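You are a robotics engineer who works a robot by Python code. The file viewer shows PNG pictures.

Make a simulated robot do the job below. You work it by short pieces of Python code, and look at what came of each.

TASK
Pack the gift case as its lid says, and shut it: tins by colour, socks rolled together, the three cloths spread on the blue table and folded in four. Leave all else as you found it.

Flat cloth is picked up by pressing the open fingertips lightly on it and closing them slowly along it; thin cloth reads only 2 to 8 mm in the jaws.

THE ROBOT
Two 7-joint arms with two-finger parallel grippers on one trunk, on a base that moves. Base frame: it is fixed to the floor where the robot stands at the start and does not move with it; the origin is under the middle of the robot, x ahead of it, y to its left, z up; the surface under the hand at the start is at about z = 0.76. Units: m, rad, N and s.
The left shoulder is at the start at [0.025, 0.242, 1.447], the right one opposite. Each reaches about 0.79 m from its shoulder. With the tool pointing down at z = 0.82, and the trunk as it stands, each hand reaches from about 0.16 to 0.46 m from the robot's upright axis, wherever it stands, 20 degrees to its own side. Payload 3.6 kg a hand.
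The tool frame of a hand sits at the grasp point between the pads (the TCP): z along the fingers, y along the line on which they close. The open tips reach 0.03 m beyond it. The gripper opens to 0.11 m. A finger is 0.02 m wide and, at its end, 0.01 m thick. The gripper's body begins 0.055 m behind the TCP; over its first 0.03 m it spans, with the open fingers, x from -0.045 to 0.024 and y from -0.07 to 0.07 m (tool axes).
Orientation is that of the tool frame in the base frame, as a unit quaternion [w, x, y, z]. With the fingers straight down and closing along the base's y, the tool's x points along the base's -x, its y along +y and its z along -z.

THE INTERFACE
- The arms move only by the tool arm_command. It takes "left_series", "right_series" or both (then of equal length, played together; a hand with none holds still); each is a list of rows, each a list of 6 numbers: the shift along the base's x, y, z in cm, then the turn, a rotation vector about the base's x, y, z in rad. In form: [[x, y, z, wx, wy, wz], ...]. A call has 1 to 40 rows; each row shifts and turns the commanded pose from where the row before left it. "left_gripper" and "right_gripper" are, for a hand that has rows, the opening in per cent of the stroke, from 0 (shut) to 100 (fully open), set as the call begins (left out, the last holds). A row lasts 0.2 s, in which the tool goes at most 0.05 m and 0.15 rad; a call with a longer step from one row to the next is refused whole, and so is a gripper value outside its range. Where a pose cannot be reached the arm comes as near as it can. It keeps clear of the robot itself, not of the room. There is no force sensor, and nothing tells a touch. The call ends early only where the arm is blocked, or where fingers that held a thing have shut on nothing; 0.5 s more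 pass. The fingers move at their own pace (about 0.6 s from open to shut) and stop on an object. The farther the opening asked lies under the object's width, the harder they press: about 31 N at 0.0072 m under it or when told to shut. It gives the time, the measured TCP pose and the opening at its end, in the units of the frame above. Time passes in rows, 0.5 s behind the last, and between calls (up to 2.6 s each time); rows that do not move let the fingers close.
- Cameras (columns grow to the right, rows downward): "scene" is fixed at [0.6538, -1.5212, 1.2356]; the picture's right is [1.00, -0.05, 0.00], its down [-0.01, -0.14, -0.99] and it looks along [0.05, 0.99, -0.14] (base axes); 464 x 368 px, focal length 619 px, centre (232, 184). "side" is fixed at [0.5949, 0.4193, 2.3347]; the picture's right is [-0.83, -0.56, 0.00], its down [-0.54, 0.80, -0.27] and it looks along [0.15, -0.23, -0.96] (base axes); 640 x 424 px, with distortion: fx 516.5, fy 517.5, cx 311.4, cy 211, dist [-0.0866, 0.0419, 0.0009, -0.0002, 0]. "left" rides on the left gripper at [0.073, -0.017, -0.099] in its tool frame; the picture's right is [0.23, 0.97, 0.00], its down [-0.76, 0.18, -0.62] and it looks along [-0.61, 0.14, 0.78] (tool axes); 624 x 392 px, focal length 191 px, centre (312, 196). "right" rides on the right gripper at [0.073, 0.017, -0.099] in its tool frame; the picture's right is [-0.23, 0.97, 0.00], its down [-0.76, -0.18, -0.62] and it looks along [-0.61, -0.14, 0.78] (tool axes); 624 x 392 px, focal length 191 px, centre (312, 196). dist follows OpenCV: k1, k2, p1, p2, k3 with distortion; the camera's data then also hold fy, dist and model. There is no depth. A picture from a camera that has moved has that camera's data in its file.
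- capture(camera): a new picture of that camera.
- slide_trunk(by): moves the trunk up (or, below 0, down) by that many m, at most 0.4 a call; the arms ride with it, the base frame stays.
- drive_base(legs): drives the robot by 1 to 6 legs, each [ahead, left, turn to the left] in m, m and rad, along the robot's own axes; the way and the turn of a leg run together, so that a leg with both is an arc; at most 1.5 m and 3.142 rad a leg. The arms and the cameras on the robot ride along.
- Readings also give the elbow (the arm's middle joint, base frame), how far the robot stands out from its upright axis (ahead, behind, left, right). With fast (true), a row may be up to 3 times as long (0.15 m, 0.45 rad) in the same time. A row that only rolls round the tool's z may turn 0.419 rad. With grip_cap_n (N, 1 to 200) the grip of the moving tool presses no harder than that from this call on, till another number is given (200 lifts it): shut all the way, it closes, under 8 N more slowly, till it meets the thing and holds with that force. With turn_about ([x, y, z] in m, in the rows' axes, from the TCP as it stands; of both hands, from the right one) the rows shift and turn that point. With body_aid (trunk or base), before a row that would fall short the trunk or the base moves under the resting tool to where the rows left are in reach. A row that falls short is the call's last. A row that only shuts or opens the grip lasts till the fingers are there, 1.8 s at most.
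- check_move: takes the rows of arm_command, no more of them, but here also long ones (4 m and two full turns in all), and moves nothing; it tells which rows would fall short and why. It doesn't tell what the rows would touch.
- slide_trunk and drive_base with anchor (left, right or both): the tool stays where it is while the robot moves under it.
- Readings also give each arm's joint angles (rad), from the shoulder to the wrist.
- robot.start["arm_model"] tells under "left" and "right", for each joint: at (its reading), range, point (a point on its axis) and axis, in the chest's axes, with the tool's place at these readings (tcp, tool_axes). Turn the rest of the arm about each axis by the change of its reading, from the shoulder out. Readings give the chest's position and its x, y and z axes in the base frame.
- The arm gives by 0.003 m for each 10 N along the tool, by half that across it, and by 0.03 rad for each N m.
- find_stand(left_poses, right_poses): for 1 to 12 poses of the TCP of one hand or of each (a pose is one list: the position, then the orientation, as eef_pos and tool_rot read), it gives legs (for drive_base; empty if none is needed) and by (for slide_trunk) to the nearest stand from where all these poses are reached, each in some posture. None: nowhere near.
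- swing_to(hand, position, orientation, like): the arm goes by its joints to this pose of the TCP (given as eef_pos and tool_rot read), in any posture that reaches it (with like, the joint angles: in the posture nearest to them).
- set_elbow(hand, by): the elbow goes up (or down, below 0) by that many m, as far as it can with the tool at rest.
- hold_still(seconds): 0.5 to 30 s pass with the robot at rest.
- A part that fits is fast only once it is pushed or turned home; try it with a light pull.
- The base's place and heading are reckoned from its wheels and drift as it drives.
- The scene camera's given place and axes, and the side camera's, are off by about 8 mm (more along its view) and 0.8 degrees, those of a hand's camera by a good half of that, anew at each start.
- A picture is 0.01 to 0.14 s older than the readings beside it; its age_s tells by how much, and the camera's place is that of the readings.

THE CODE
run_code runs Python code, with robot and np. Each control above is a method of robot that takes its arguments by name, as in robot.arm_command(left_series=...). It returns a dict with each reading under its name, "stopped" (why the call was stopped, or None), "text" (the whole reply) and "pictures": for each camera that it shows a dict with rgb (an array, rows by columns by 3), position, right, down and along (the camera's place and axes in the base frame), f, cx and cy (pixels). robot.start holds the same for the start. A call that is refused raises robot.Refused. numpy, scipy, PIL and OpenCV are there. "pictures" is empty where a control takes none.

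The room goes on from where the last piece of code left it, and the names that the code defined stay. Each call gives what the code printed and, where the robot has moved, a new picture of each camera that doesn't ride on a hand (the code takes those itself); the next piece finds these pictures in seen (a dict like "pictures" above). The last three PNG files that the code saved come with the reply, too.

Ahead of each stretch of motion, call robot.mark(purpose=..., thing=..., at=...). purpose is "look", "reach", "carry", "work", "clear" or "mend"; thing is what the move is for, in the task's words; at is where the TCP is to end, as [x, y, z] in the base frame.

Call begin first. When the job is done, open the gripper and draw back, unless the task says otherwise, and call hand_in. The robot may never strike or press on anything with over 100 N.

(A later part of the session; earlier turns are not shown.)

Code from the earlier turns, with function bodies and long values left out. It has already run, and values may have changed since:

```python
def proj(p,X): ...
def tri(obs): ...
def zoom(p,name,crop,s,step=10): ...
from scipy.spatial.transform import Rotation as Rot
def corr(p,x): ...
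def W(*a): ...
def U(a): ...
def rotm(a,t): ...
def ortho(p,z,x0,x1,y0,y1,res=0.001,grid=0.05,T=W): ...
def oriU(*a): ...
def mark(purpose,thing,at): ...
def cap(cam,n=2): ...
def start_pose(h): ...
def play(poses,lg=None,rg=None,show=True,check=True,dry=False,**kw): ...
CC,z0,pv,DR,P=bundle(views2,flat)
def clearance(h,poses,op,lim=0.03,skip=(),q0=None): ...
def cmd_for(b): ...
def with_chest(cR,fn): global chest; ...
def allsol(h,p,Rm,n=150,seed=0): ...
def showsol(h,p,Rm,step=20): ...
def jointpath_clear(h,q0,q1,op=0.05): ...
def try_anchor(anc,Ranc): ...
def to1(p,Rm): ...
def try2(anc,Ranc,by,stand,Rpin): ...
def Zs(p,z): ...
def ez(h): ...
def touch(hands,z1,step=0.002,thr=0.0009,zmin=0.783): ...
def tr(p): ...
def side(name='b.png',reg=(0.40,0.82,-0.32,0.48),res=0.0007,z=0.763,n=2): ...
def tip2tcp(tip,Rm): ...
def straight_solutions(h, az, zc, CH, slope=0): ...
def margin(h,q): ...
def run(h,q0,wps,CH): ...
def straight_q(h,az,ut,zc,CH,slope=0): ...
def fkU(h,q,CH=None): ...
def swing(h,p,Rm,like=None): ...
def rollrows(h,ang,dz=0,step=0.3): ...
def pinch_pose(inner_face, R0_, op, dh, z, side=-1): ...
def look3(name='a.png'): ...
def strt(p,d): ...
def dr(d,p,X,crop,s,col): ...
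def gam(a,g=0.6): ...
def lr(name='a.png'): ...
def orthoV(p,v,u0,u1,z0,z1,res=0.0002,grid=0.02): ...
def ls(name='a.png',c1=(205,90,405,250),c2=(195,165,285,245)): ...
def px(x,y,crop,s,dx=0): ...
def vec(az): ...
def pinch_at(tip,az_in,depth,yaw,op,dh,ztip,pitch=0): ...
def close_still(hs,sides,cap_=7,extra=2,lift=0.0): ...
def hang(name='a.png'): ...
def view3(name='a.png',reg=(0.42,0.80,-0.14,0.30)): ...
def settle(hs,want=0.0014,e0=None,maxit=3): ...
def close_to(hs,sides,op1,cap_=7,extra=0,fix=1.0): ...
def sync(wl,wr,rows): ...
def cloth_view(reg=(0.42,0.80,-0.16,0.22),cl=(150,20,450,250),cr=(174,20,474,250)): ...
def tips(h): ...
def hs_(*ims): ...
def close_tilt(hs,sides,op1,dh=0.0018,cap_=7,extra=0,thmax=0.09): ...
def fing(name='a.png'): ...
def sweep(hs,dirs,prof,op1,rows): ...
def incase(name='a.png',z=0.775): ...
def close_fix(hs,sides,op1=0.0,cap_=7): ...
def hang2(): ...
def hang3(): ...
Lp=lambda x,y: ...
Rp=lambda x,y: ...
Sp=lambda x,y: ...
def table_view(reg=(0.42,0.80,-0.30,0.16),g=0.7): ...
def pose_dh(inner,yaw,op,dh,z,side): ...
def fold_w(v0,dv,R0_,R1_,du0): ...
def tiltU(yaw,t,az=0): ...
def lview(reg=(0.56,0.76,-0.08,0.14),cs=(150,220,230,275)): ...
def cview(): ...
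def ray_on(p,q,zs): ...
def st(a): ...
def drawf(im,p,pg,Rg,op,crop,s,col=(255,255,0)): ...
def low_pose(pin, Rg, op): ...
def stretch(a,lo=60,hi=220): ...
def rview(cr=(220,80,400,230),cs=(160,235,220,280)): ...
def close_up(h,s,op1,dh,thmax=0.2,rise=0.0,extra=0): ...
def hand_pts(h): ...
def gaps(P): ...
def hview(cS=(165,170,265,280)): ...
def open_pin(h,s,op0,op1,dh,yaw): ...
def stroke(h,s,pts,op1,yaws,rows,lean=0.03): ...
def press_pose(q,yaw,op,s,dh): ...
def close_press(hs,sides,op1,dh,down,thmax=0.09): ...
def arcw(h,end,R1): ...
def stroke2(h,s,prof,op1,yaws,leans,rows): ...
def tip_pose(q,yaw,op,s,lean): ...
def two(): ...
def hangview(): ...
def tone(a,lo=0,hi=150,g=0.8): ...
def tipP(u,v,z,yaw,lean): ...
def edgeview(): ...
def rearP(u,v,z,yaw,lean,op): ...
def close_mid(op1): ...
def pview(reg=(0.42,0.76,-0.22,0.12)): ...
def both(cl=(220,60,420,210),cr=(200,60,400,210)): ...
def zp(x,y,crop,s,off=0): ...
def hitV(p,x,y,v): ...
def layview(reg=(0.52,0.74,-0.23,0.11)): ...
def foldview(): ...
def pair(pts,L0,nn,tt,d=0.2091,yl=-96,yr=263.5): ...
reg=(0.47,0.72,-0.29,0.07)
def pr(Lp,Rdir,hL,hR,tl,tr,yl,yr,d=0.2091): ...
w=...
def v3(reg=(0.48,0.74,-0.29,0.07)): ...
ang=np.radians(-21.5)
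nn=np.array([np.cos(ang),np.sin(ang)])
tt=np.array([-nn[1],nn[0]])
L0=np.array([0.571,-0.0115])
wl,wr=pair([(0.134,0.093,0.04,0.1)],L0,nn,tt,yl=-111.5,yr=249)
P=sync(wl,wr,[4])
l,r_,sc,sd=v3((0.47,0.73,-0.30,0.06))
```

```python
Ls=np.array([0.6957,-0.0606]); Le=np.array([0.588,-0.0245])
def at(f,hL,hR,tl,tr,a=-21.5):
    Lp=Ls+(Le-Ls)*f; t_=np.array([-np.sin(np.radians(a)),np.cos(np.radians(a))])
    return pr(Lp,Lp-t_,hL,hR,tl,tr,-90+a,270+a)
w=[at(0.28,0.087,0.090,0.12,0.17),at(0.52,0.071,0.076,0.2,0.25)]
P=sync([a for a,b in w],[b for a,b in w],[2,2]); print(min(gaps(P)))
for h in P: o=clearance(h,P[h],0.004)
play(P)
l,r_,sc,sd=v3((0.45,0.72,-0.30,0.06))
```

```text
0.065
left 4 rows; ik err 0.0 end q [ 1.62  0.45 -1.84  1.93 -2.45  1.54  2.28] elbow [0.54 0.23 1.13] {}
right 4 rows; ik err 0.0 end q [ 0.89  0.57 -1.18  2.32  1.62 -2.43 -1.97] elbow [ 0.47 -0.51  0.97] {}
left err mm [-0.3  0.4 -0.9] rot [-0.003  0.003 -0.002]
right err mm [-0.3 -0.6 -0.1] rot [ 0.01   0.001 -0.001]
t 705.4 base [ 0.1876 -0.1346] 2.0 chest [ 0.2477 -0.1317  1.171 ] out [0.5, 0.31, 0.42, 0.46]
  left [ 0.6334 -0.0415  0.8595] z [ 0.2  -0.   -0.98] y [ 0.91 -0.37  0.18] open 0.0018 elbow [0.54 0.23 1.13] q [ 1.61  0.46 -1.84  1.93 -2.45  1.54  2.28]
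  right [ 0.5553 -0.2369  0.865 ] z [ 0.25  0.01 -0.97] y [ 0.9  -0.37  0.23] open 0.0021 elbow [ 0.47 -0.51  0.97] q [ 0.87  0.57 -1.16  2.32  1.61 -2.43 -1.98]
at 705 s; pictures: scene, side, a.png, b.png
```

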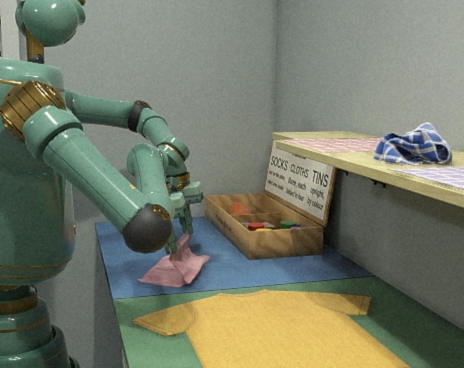

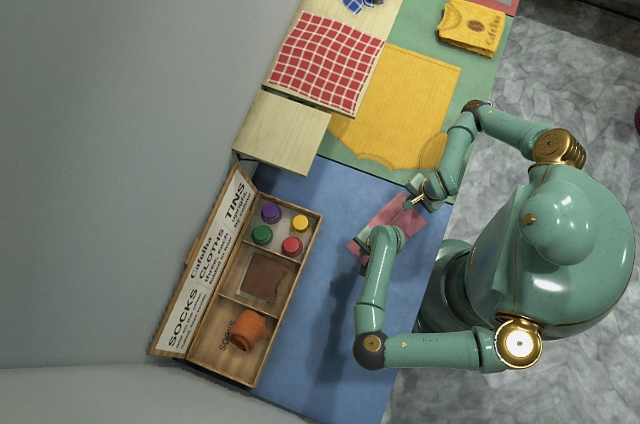

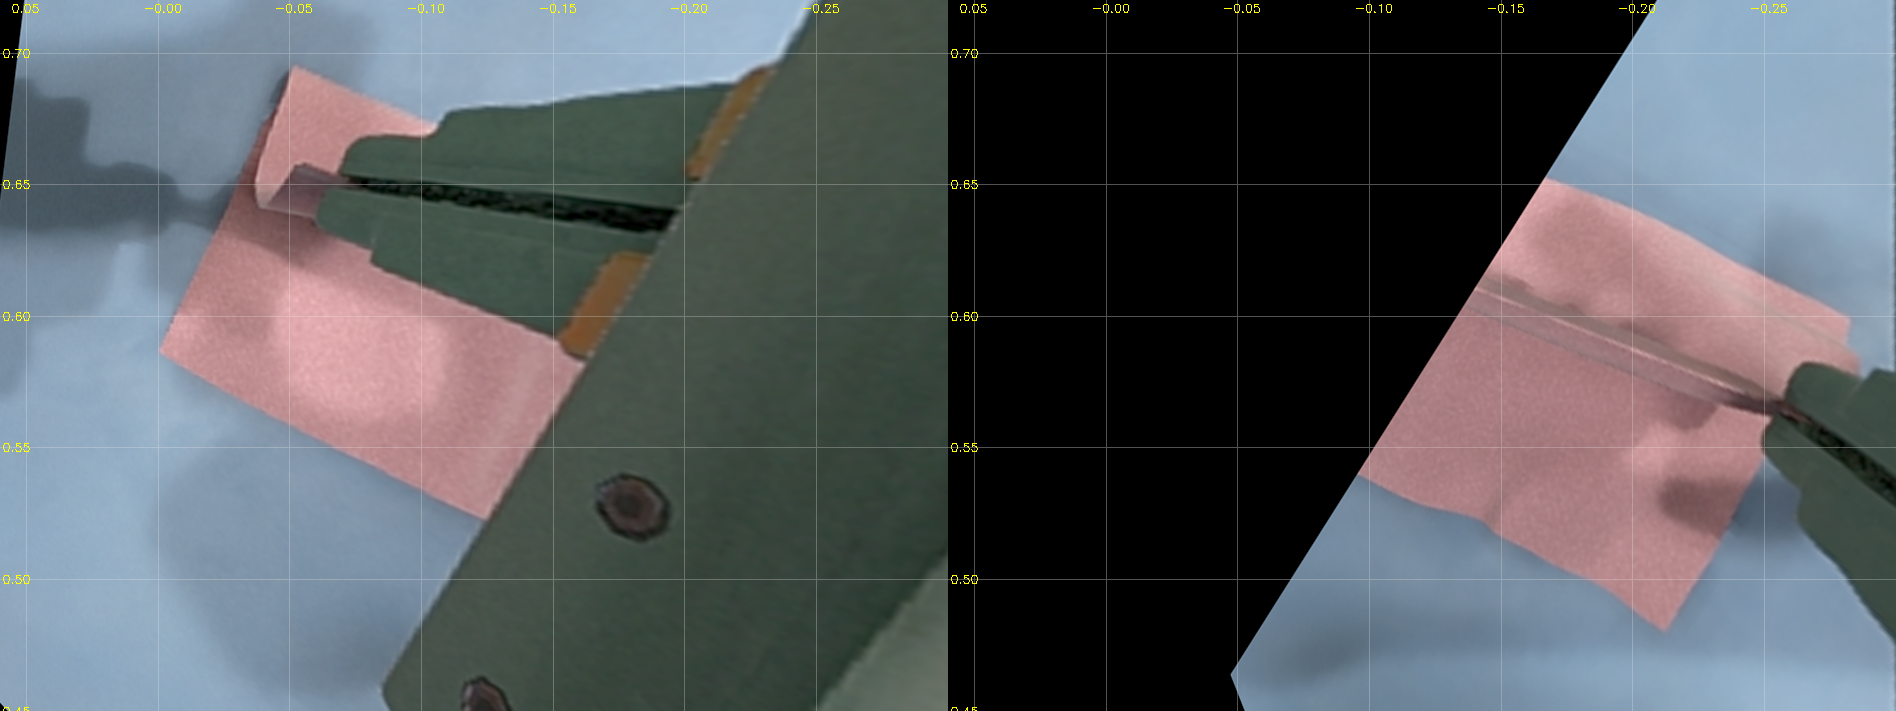

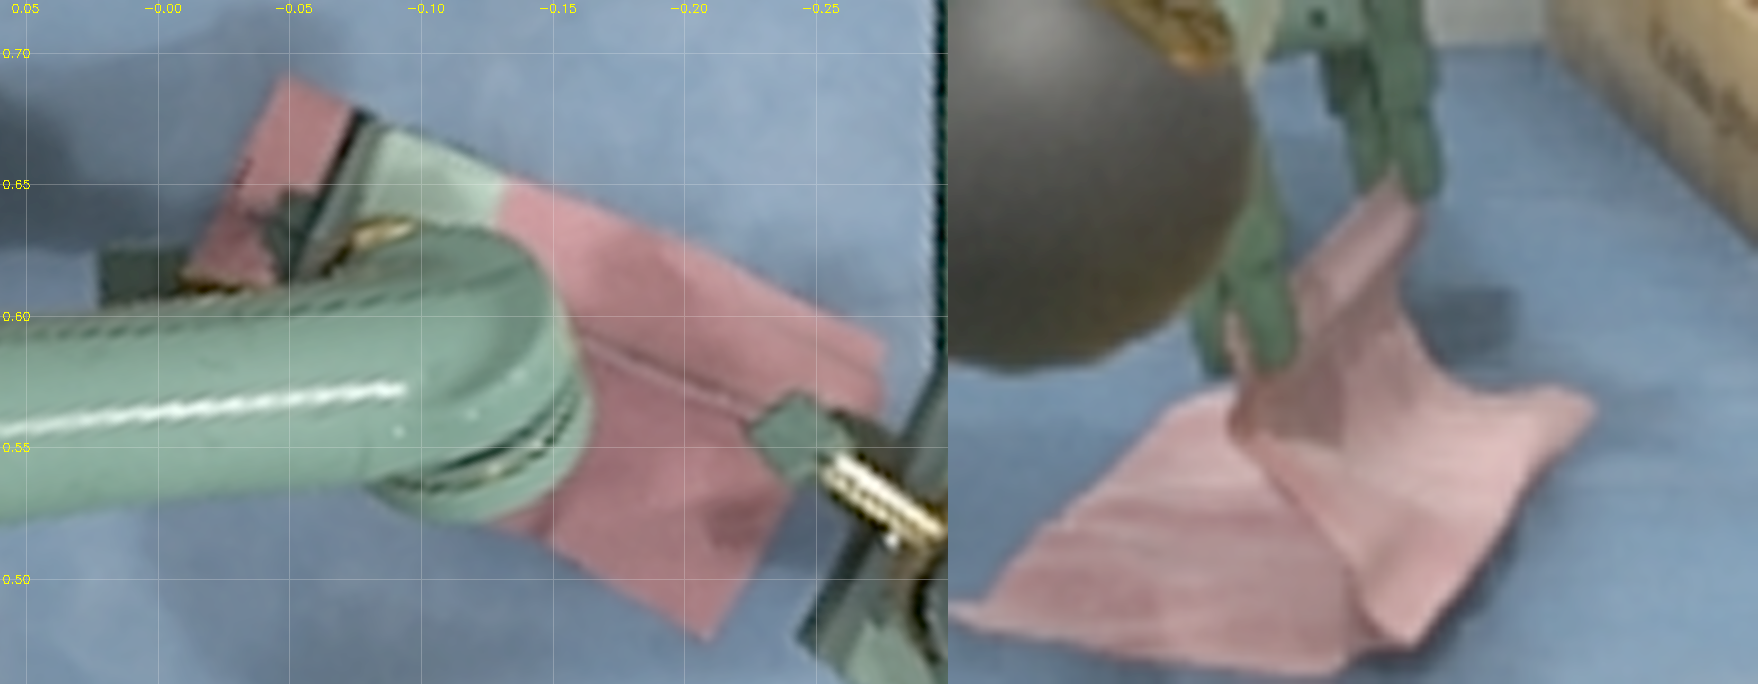

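```python
w=[at(0.74,0.048,0.050,0.26,0.36),at(0.90,0.026,0.027,0.29,0.42),at(0.975,0.0115,0.012,0.29,0.44)]
P=sync([a for a,b in w],[b for a,b in w],[2,1,2]); print(min(gaps(P)))
for h in P: o=clearance(h,P[h],0.004)
play(P)
l,r_,sc,sd=v3((0.45,0.72,-0.30,0.06))
```

```text
0.067
left 5 rows; ik err 0.0001 end q [ 1.49  0.49 -1.98  2.08 -2.78  1.53  2.52] elbow [0.53 0.24 1.09] {('table', 'hand'): (0.008, 4)}
right 5 rows; ik err 0.0001 end q [ 0.64  0.54 -1.4   2.34  0.96 -2.3  -2.01] elbow [ 0.41 -0.5   0.92] {('table', 'hand'): (0.007, 4)}
left err mm [-1.1  0.4 -1.2] rot [-0.006  0.002  0.001]
right err mm [-0.8 -0.4 -0.5] rot [ 0.009 -0.001 -0.   ]
t 706.9 base [ 0.1876 -0.1346] 2.0 chest [ 0.2476 -0.1316  1.171 ] out [0.44, 0.31, 0.43, 0.44]
  left [ 0.581 -0.025  0.799] z [ 0.28 -0.01 -0.96] y [ 0.89 -0.36  0.27] open 0.0018 elbow [0.53 0.25 1.09] q [ 1.5   0.5  -1.99  2.08 -2.78  1.52  2.53]
  right [ 0.5005 -0.2203  0.7986] z [ 0.43  0.01 -0.9 ] y [ 0.84 -0.37  0.39] open 0.0021 elbow [ 0.41 -0.51  0.92] q [ 0.65  0.55 -1.41  2.35  0.96 -2.28 -2.01]
at 707 s; pictures: scene, side, a.png, b.png
```

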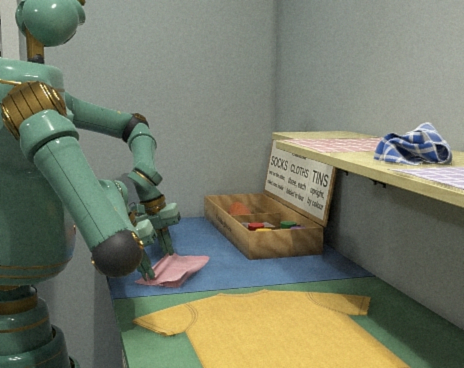

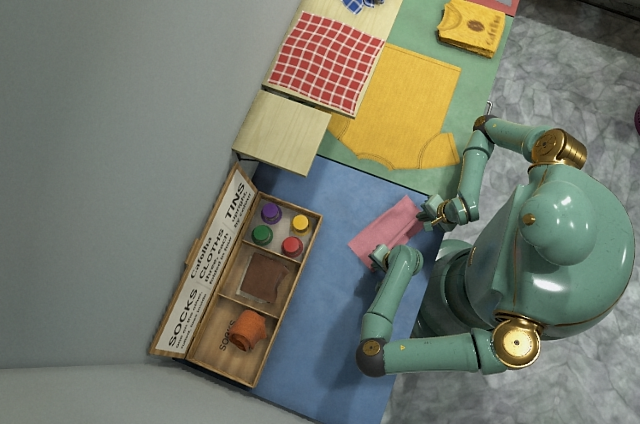

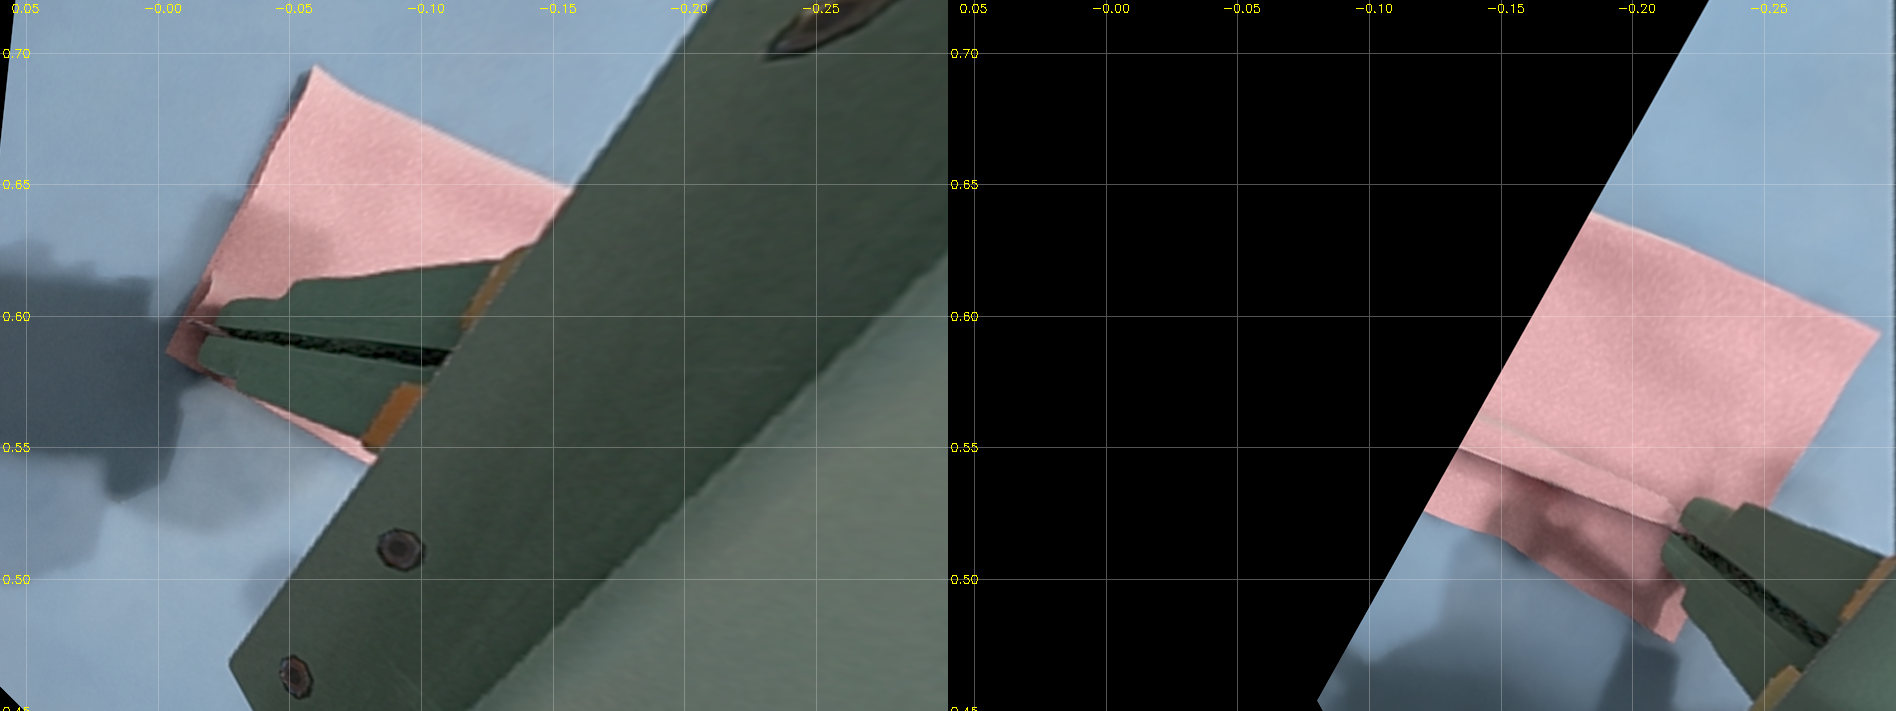

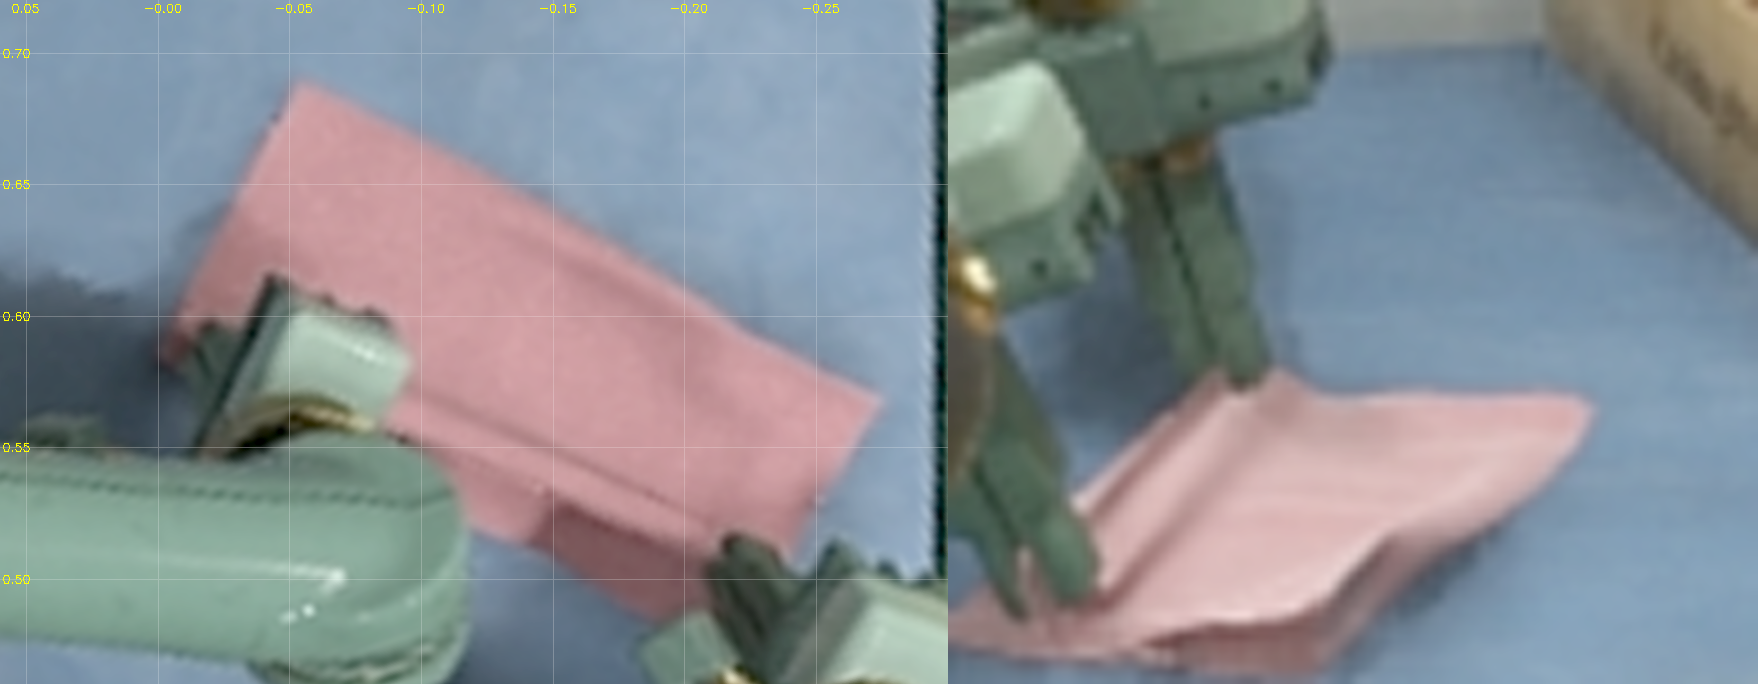

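```python
a=np.radians(-24); n3=np.array([np.cos(a),np.sin(a),0]); yw={'left':-111.5,'right':248.5}; zt={'left':0.7700,'right':0.7680}
P1={};P2={};Q={}
for h,t0 in(('left',0.29),('right',0.44)):
    p,Rm=start_pose(h); tip=p+Rm[:,2]*0.03; q=tip+n3*0.005
    P1[h]=[tip_pose(np.r_[q[:2],z],yw[h],0.013,1,-t) for z,t in((tip[2]+0.003,t0*0.68),(tip[2]+0.001,t0*0.34),(zt[h]+0.001,0.0))]
    P2[h]=[tip_pose(np.r_[(q-n3*d)[:2],zt[h]+dz],yw[h],0.03,1,0.04) for d,dz in((0.0,0.001),(0.008,0),(0.017,-0.001),(0.026,-0.001),(0.034,0.002),(0.038,0.02),(0.036,0.05))]
PP={h:P1[h]+P2[h] for h in P1}; print(min(gaps(PP))); play(PP,dry=True)
for h in PP: o=clearance(h,PP[h],0.03); print(PP[h][-1][0])
```

```text
0.064
CHECK 10 rows: every row is in reach
left 10 rows; ik err 0.0002 end q [ 1.61  0.57 -1.89  2.11 -2.29  1.57  2.29] elbow [0.53 0.26 1.13] {('table', 'hand'): (0.009, 0)}
[ 0.5495 -0.0077  0.8506]
right 10 rows; ik err 0.0002 end q [ 0.84  0.46 -1.25  2.32  1.91 -2.53 -1.7 ] elbow [ 0.47 -0.48  0.95] {('table', 'hand'): (0.007, 0)}
[ 0.4729 -0.2023  0.8486]
at 707 s; pictures: scene, side
```

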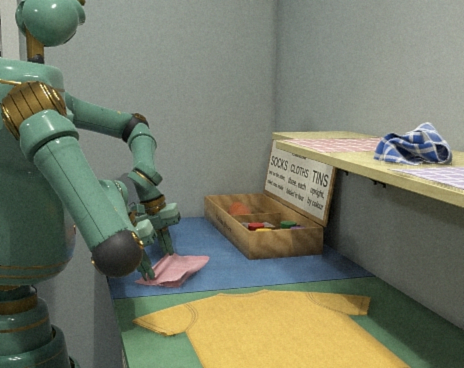

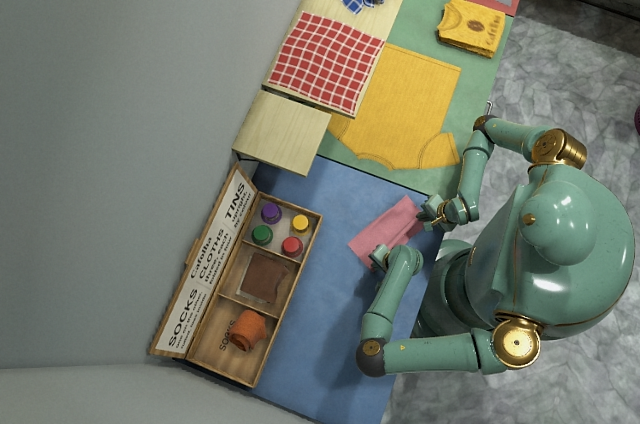

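```python
mark('clear','pink cloth',PP['left'][-1][0])
play(P1,0.013,0.013,grip_cap_n=20)
l,r_,sc,sd=foldview()
hs_(gam(zoom(sc,None,(130,240,220,295),16),0.7)).save('b.png')
```

```text
Traceback (most recent call last):
  File "code348", line 2, in <module>
    play(P1,0.013,0.013,grip_cap_n=20)
    ~~~~^^^^^^^^^^^^^^^^^^^^^^^^^^^^^^
  File "code14", line 32, in play
    r=upd(robot.arm_command(**a,**kw),show=False)
          ~~~~~~~~~~~~~~~~~^^^^^^^^^^
Refused: row 1 steps farther than a row can; nothing moved
at 707 s; pictures: scene, side
```

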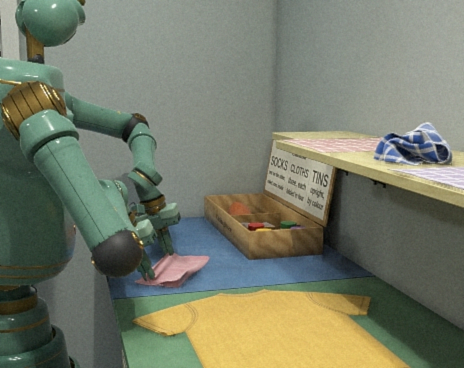

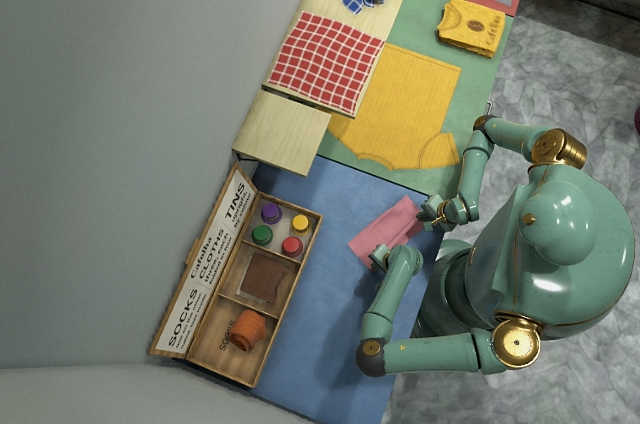

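```python
P1b=sync([P1['left'][-1]],[P1['right'][-1]],[4])
for h in P1b:
    P1b[h]=[(p+[0,0,dz],R_) for (p,R_),dz in zip(P1b[h],(0.003,0.002,0.001,0))]
    print(h,[round(float((hand_pts(0.013,h)@R_.T+p)[:,2].min()),4) for p,R_ in P1b[h]])
play(P1b,0.013,0.013,grip_cap_n=20)
l,r_,sc,sd=foldview()
hs_(gam(zoom(sc,None,(130,240,220,295),16),0.7)).save('b.png')
```

```text
left [0.77, 0.7702, 0.7705, 0.771]
right [0.7676, 0.7676, 0.7681, 0.769]
left err mm [-0.6  1.4 -1. ] rot [-0.004 -0.    -0.003]
right err mm [-0.5 -0.9 -0.3] rot [ 0.002  0.001 -0.004]
t 708.1 base [ 0.1876 -0.1346] 2.0 chest [ 0.2475 -0.1314  1.1713] out [0.46, 0.31, 0.43, 0.44]
  left [ 0.5886 -0.0237  0.8   ] z [ 0. -0. -1.] y [ 0.93 -0.37  0.  ] open 0.0129 elbow [0.53 0.24 1.09] q [ 1.49  0.49 -1.88  1.9  -2.35  1.48  2.23]
  right [ 0.512  -0.2205  0.7987] z [-0.  0. -1.] y [ 0.93 -0.37 -0.  ] open 0.0132 elbow [ 0.45 -0.5   0.94] q [ 0.76  0.52 -1.21  2.17  1.6  -2.29 -2.09]
at 708 s; pictures: scene, side, a.png, b.png
```

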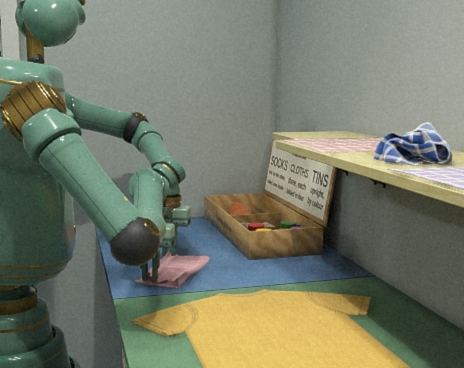

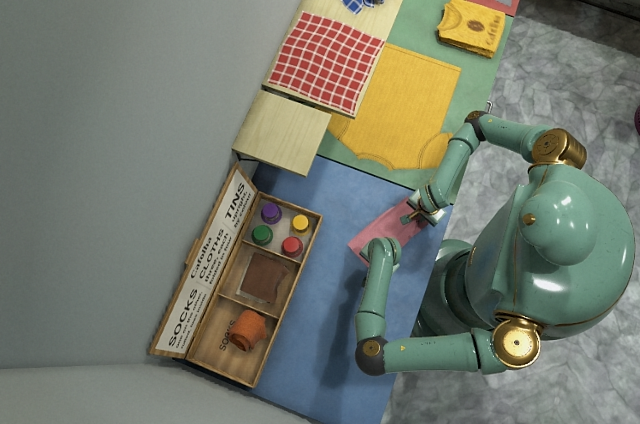

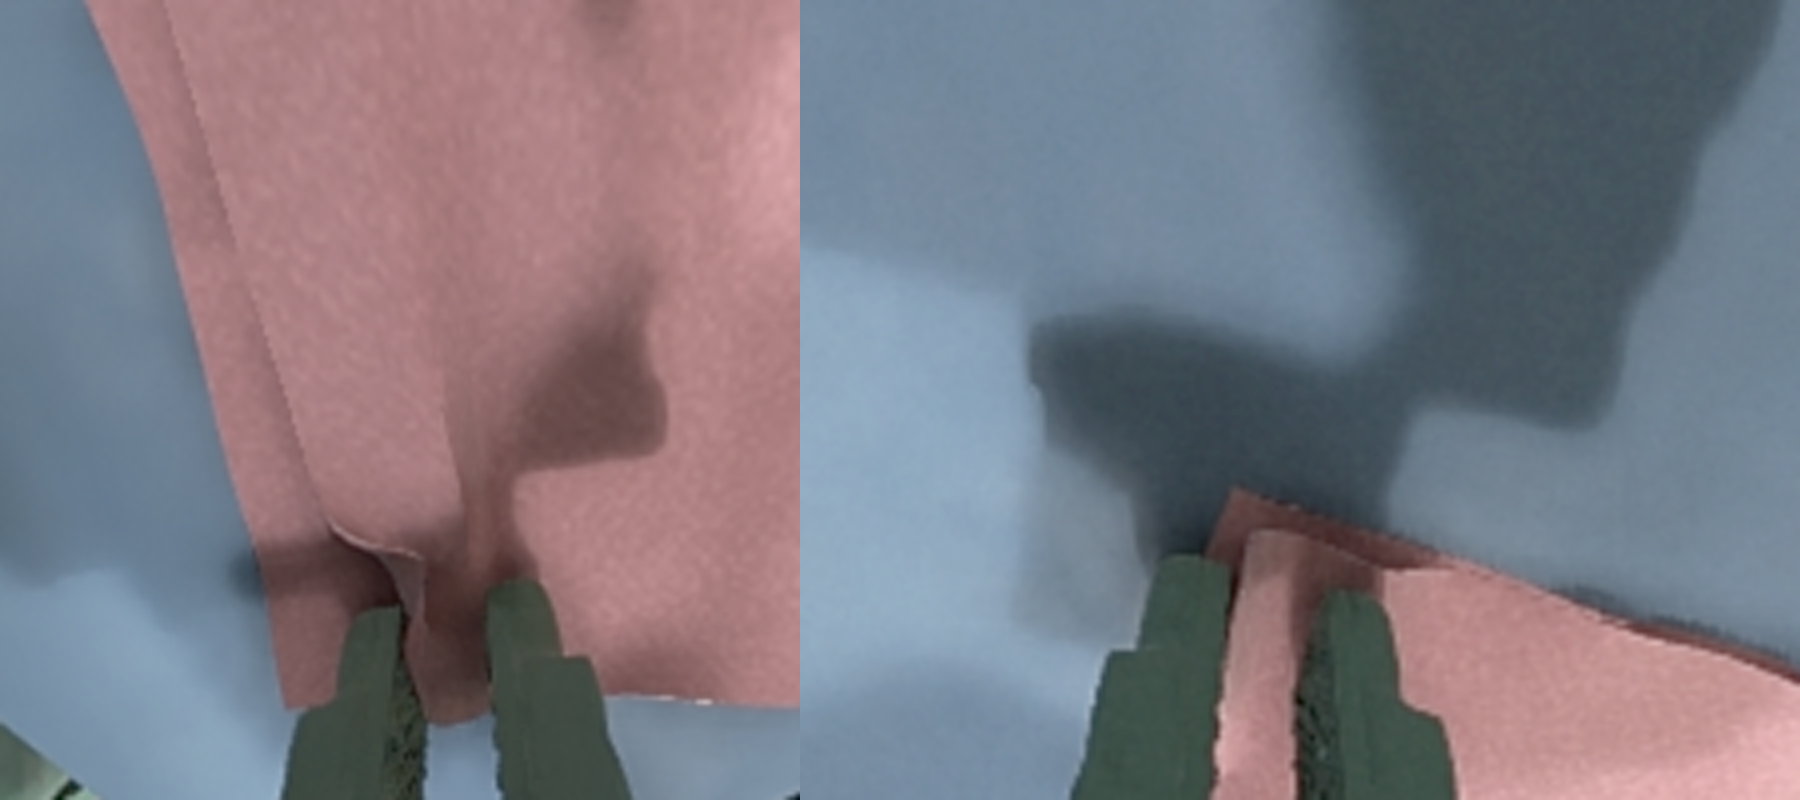

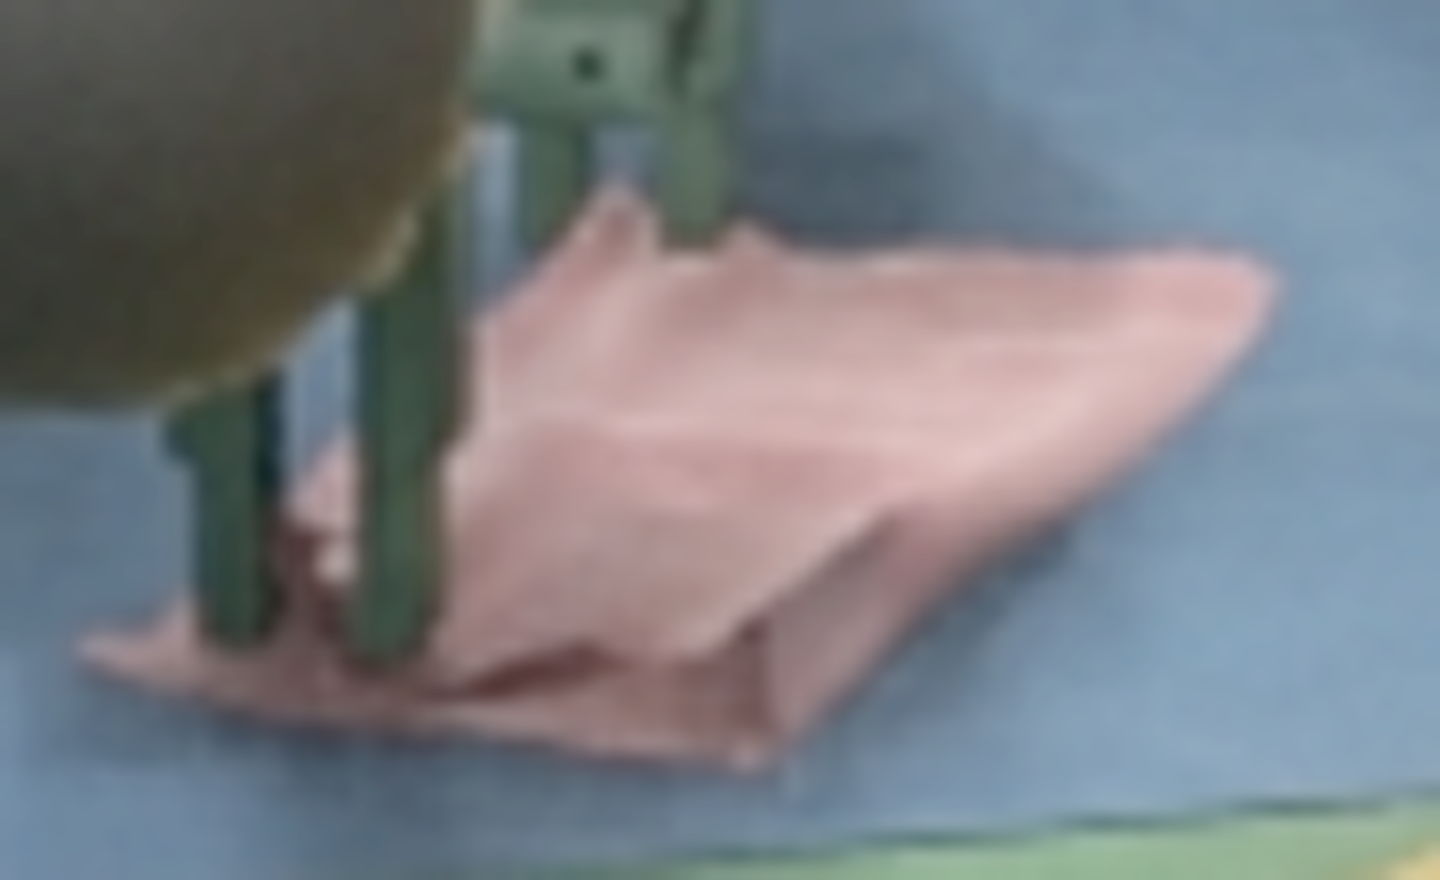

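```python
P2={}
for h in('left','right'):
    p,Rm=start_pose(h); q=p+Rm@np.array([0,0.0065,0.03])
    P2[h]=[tip_pose(np.r_[(q-n3*d)[:2],zt[h]+dz],yw[h],0.036,1,0.06) for d,dz in((0.0,0.001),(0.008,0),(0.018,0),(0.024,0.012),(0.018,0.04),(0.005,0.07))]
print(min(gaps(P2)))
play(P2,0.036,0.036)
l,r_,sc,sd=v3((0.44,0.71,-0.30,0.06))
hs_(gam(zoom(sc,None,(130,240,220,295),16),0.7)).save('c.png')
```

```text
0.065
left err mm [-0.6  1.4 -1. ] rot [-0.     0.001 -0.003]
right err mm [-0.3 -0.6 -0.1] rot [0.005 0.004 0.   ]
t 710.0 base [ 0.1876 -0.1346] 2.0 chest [ 0.2477 -0.1315  1.1708] out [0.46, 0.31, 0.44, 0.44]
  left [ 0.5751 -0.0181  0.87  ] z [-0.06  0.02 -1.  ] y [ 0.93 -0.37 -0.06] open 0.0357 elbow [0.54 0.25 1.14] q [ 1.65  0.52 -1.84  2.02 -2.2   1.62  2.19]
  right [ 0.4987 -0.2146  0.8689] z [-0.06  0.03 -1.  ] y [ 0.93 -0.37 -0.07] open 0.0363 elbow [ 0.49 -0.5   0.98] q [ 0.99  0.53 -1.26  2.3   1.96 -2.37 -1.83]
at 710 s; pictures: scene, side, a.png, b.png, c.png
```

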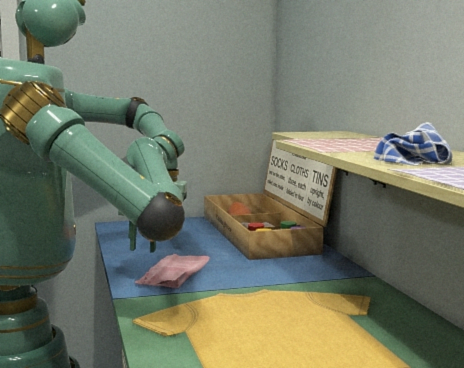

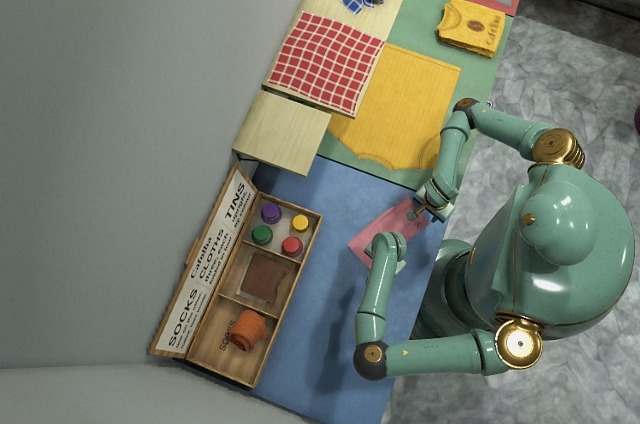

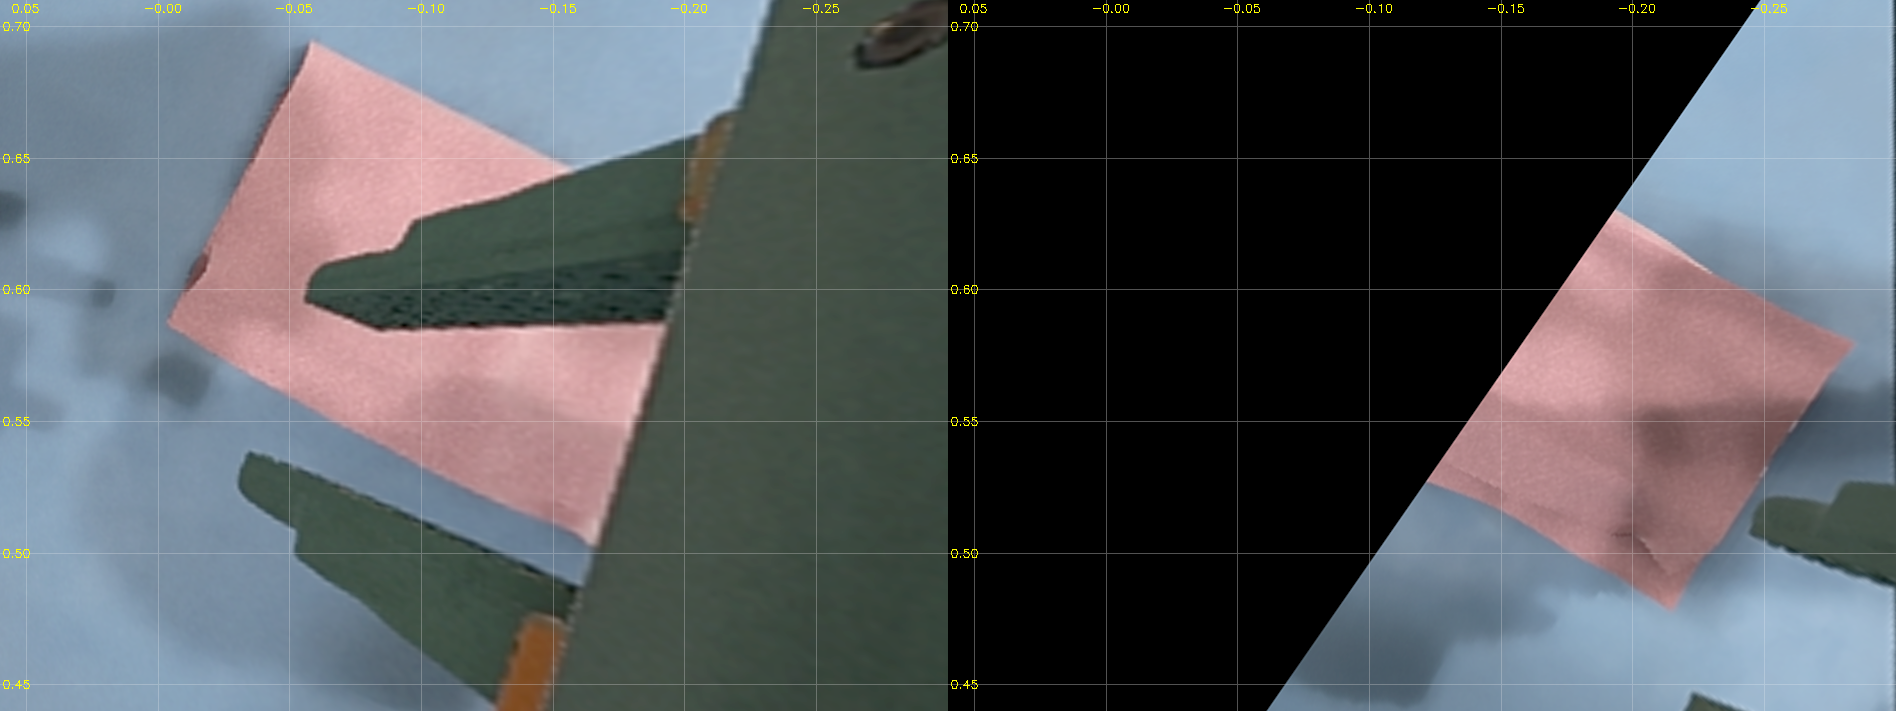

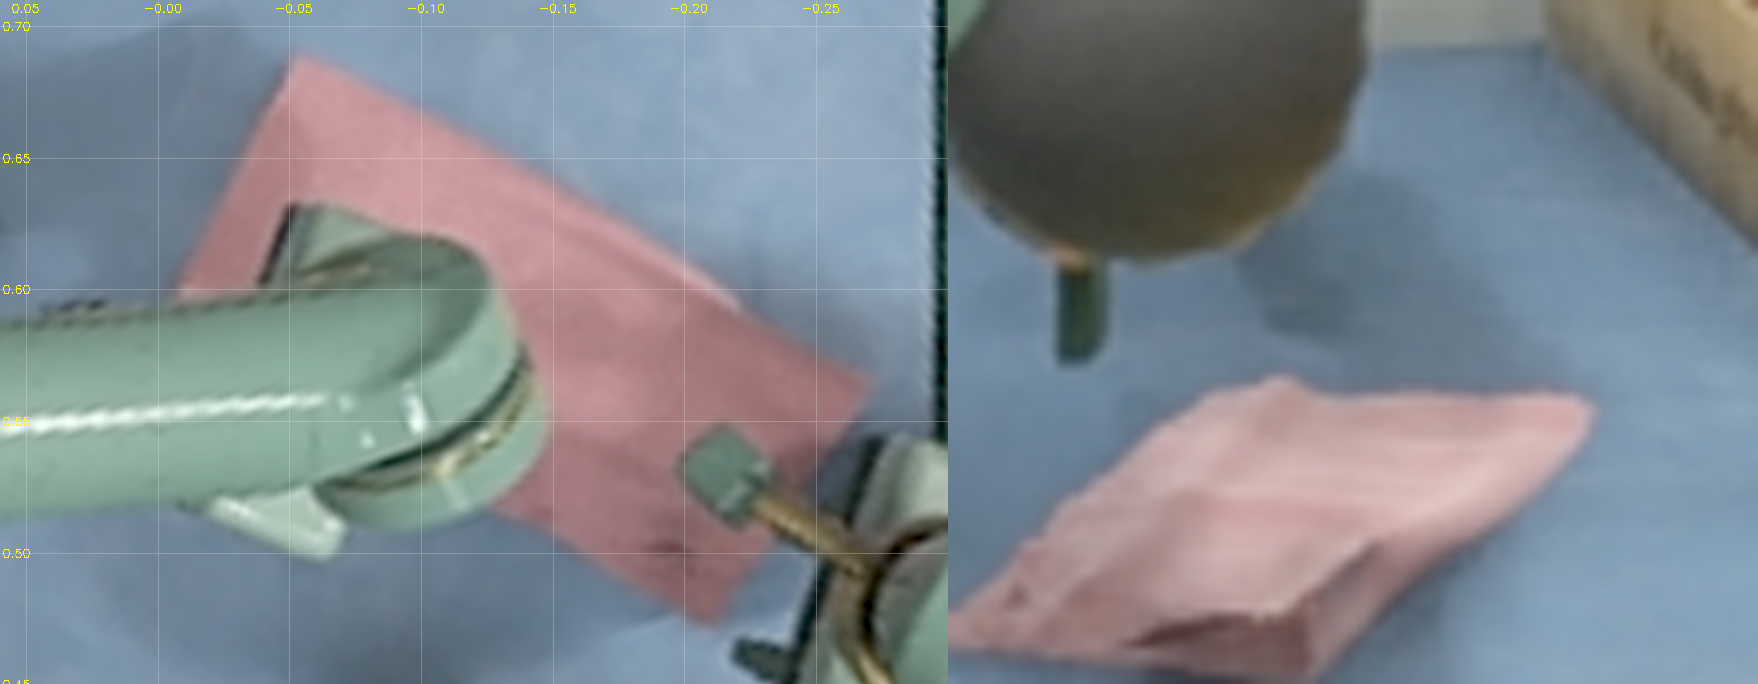

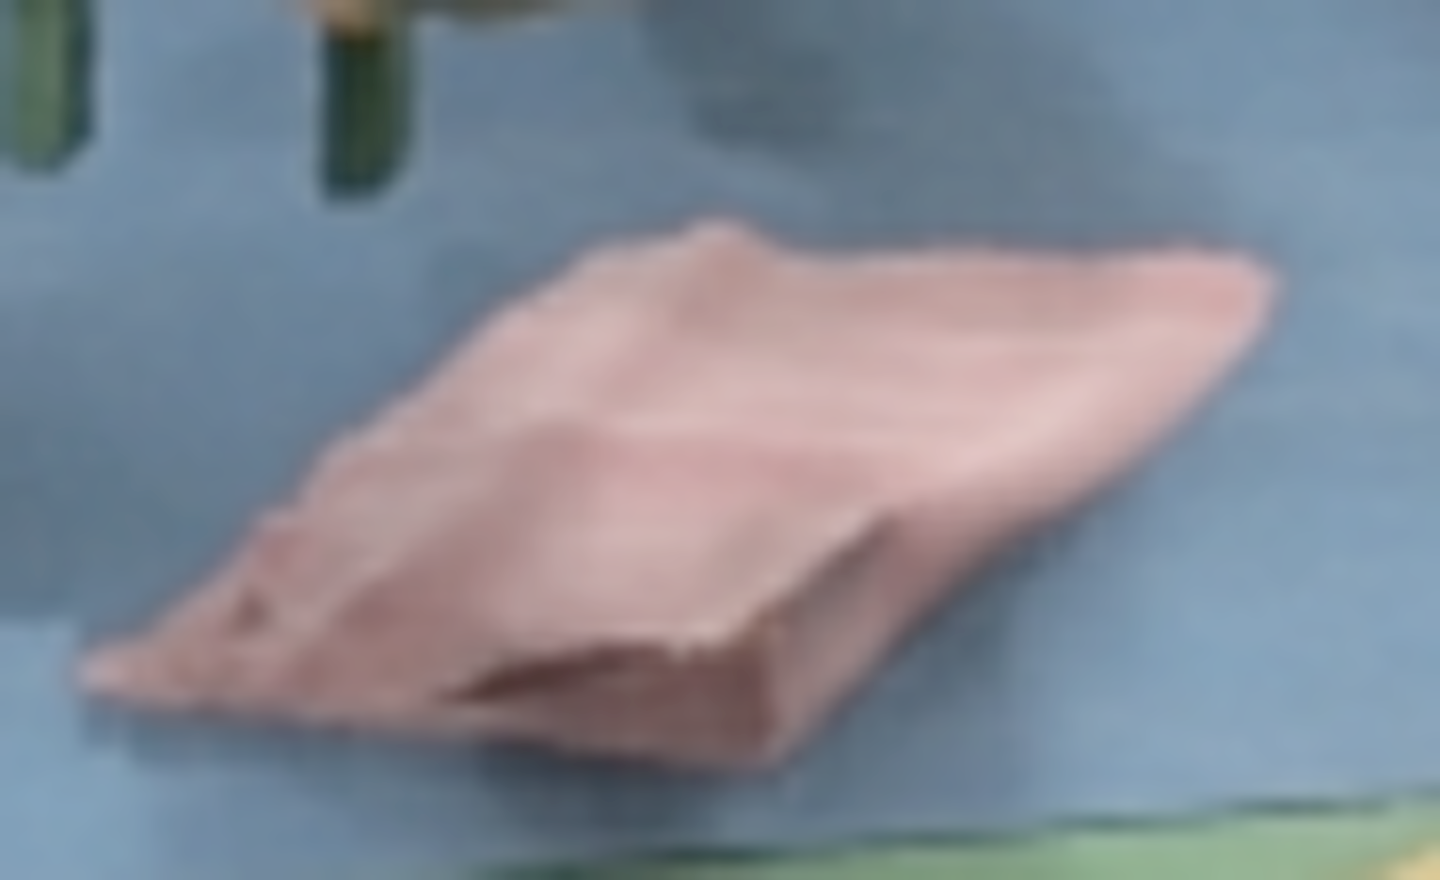

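```python
print('nose',U(tri([(r_,*proj(r_,W([0.579,-0.285,0.763]))[0]),(sc,130+888/16,240+515/16)])[0]))
```

```text
nose [ 0.5778 -0.2665  0.795 ]
at 710 s; pictures: none, as the robot has not moved
```

```python
a=np.radians(-27); n3=np.array([np.cos(a),np.sin(a),0]); t3=np.array([-n3[1],n3[0],0])
AR3=np.array([0.478,-0.215,0.]); 
def SP(s,tv,z): return AR3+s*n3+tv*t3+[0,0,z]
print('nose s,t',(np.array([0.575,-0.265,0])-AR3)@n3,(np.array([0.575,-0.265,0])-AR3)@t3)
def rollto(h,end,ang,n,mid=None):
    p,Rm=start_pose(h); out=[]
    for i in range(1,n+1):
        f=i/n; out.append((p+(np.array(end)-p)*f,Rm@rotm([0,0,1],ang*f)))
    return out
Rr=oriU(153,0,0); 
cen=0.040
Pr=rollto('right',SP(0.085,cen,0.862),np.radians(95.5),6)
print((Rot.from_matrix(Pr[-1][1]@Rr.T)).as_rotvec())
Pr+=[(SP(s,cen,0.761+h_+0.03),Rr) for s,h_ in((0.099,0.046),(0.110,0.030),(0.118,0.017),(0.122,0.008),(0.123,0.003))]
Rl=oriU(-207,0,0)
for endL in ([0.66,0.13,0.89],[0.62,0.15,0.90]):
    Pl=rollto('left',endL,np.radians(95.5),6); Pl+=[(np.array(endL),Rl)]*5
    P={'left':Pl,'right':Pr}; print(gaps(P)); play(P,dry=True)
    o=clearance('left',Pl,0.036); print([x[2][3].round(2).tolist() for x in o][::3])
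o=clearance('right',Pr,0.046)
# the end of the second fold against the waiting left hand
print(gaps({'left':[Pl[-1]]*2,'right':[(SP(0.06,0.243,0.80),Rr),(SP(0.06,0.26,0.83),Rr)]}))
```

```text
nose s,t 0.10912715783324901 -0.0005132477346823882
[0.022  0.0558 0.    ]
[0.095, 0.128, 0.166, 0.183, 0.217, 0.236, 0.239, 0.242, 0.246, 0.248, 0.249]
CHECK 11 rows: every row is in reach
left 11 rows; ik err 0.0 end q [ 1.92  0.81 -2.1   1.83 -1.93  1.36  0.09] elbow [0.48 0.33 1.2 ] {}
[[0.53, 0.27, 1.15], [0.5, 0.3, 1.18], [0.48, 0.33, 1.2], [0.48, 0.33, 1.2]]
[0.098, 0.133, 0.167, 0.192, 0.227, 0.246, 0.251, 0.257, 0.262, 0.266, 0.267]
CHECK 11 rows: every row is in reach
left 11 rows; ik err 0.0 end q [ 1.98  0.94 -2.15  2.01 -1.99  1.38  0.13] elbow [0.45 0.36 1.2 ] {}
[[0.53, 0.27, 1.15], [0.49, 0.32, 1.19], [0.45, 0.36, 1.2], [0.45, 0.36, 1.2]]
right 11 rows; ik err 0.0001 end q [ 1.    0.54 -1.28  1.88  1.6  -1.99 -0.76] elbow [ 0.49 -0.5   0.98] {('table', 'hand'): (0.005, 10)}
[0.064, 0.056]
at 710 s; pictures: scene, side
```

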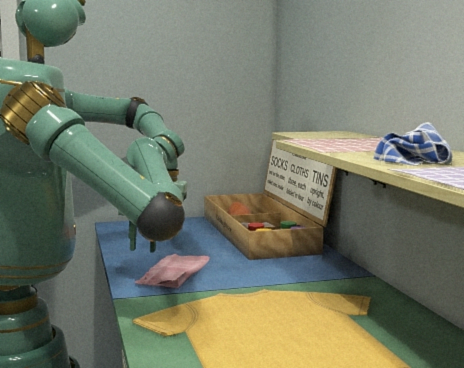

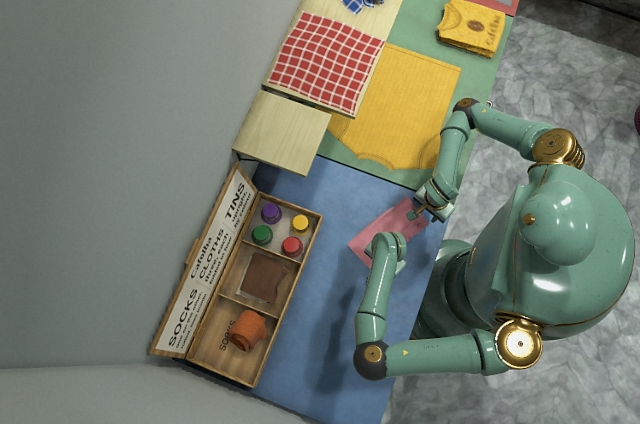

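```python
endL=[0.66,0.155,0.89]
Pl=rollto('left',endL,np.radians(95.5),6); Pl+=[(np.array(endL),Rl)]*5
mark('work','pink cloth',Pr[-1][0])
play({'left':Pl,'right':Pr},0.030,0.046)
r_=corr(cap('right',3),CC['right']); sc=corr(cap('scene',8),CC['scene'])
hs_(gam(zoom(sc,None,(130,240,220,295),11),0.7),gam(zoom(r_,None,(180,60,440,260),3),0.7)).save('a.png')
```

```text
Traceback (most recent call last):
  File "code353", line 4, in <module>
    play({'left':Pl,'right':Pr},0.030,0.046)
    ~~~~^^^^^^^^^^^^^^^^^^^^^^^^^^^^^^^^^^^^
  File "code14", line 32, in play
    r=upd(robot.arm_command(**a,**kw),show=False)
          ~~~~~~~~~~~~~~~~~^^^^^^^^^^
Refused: row 1 steps farther than a row can; nothing moved
at 710 s; pictures: scene, side
```

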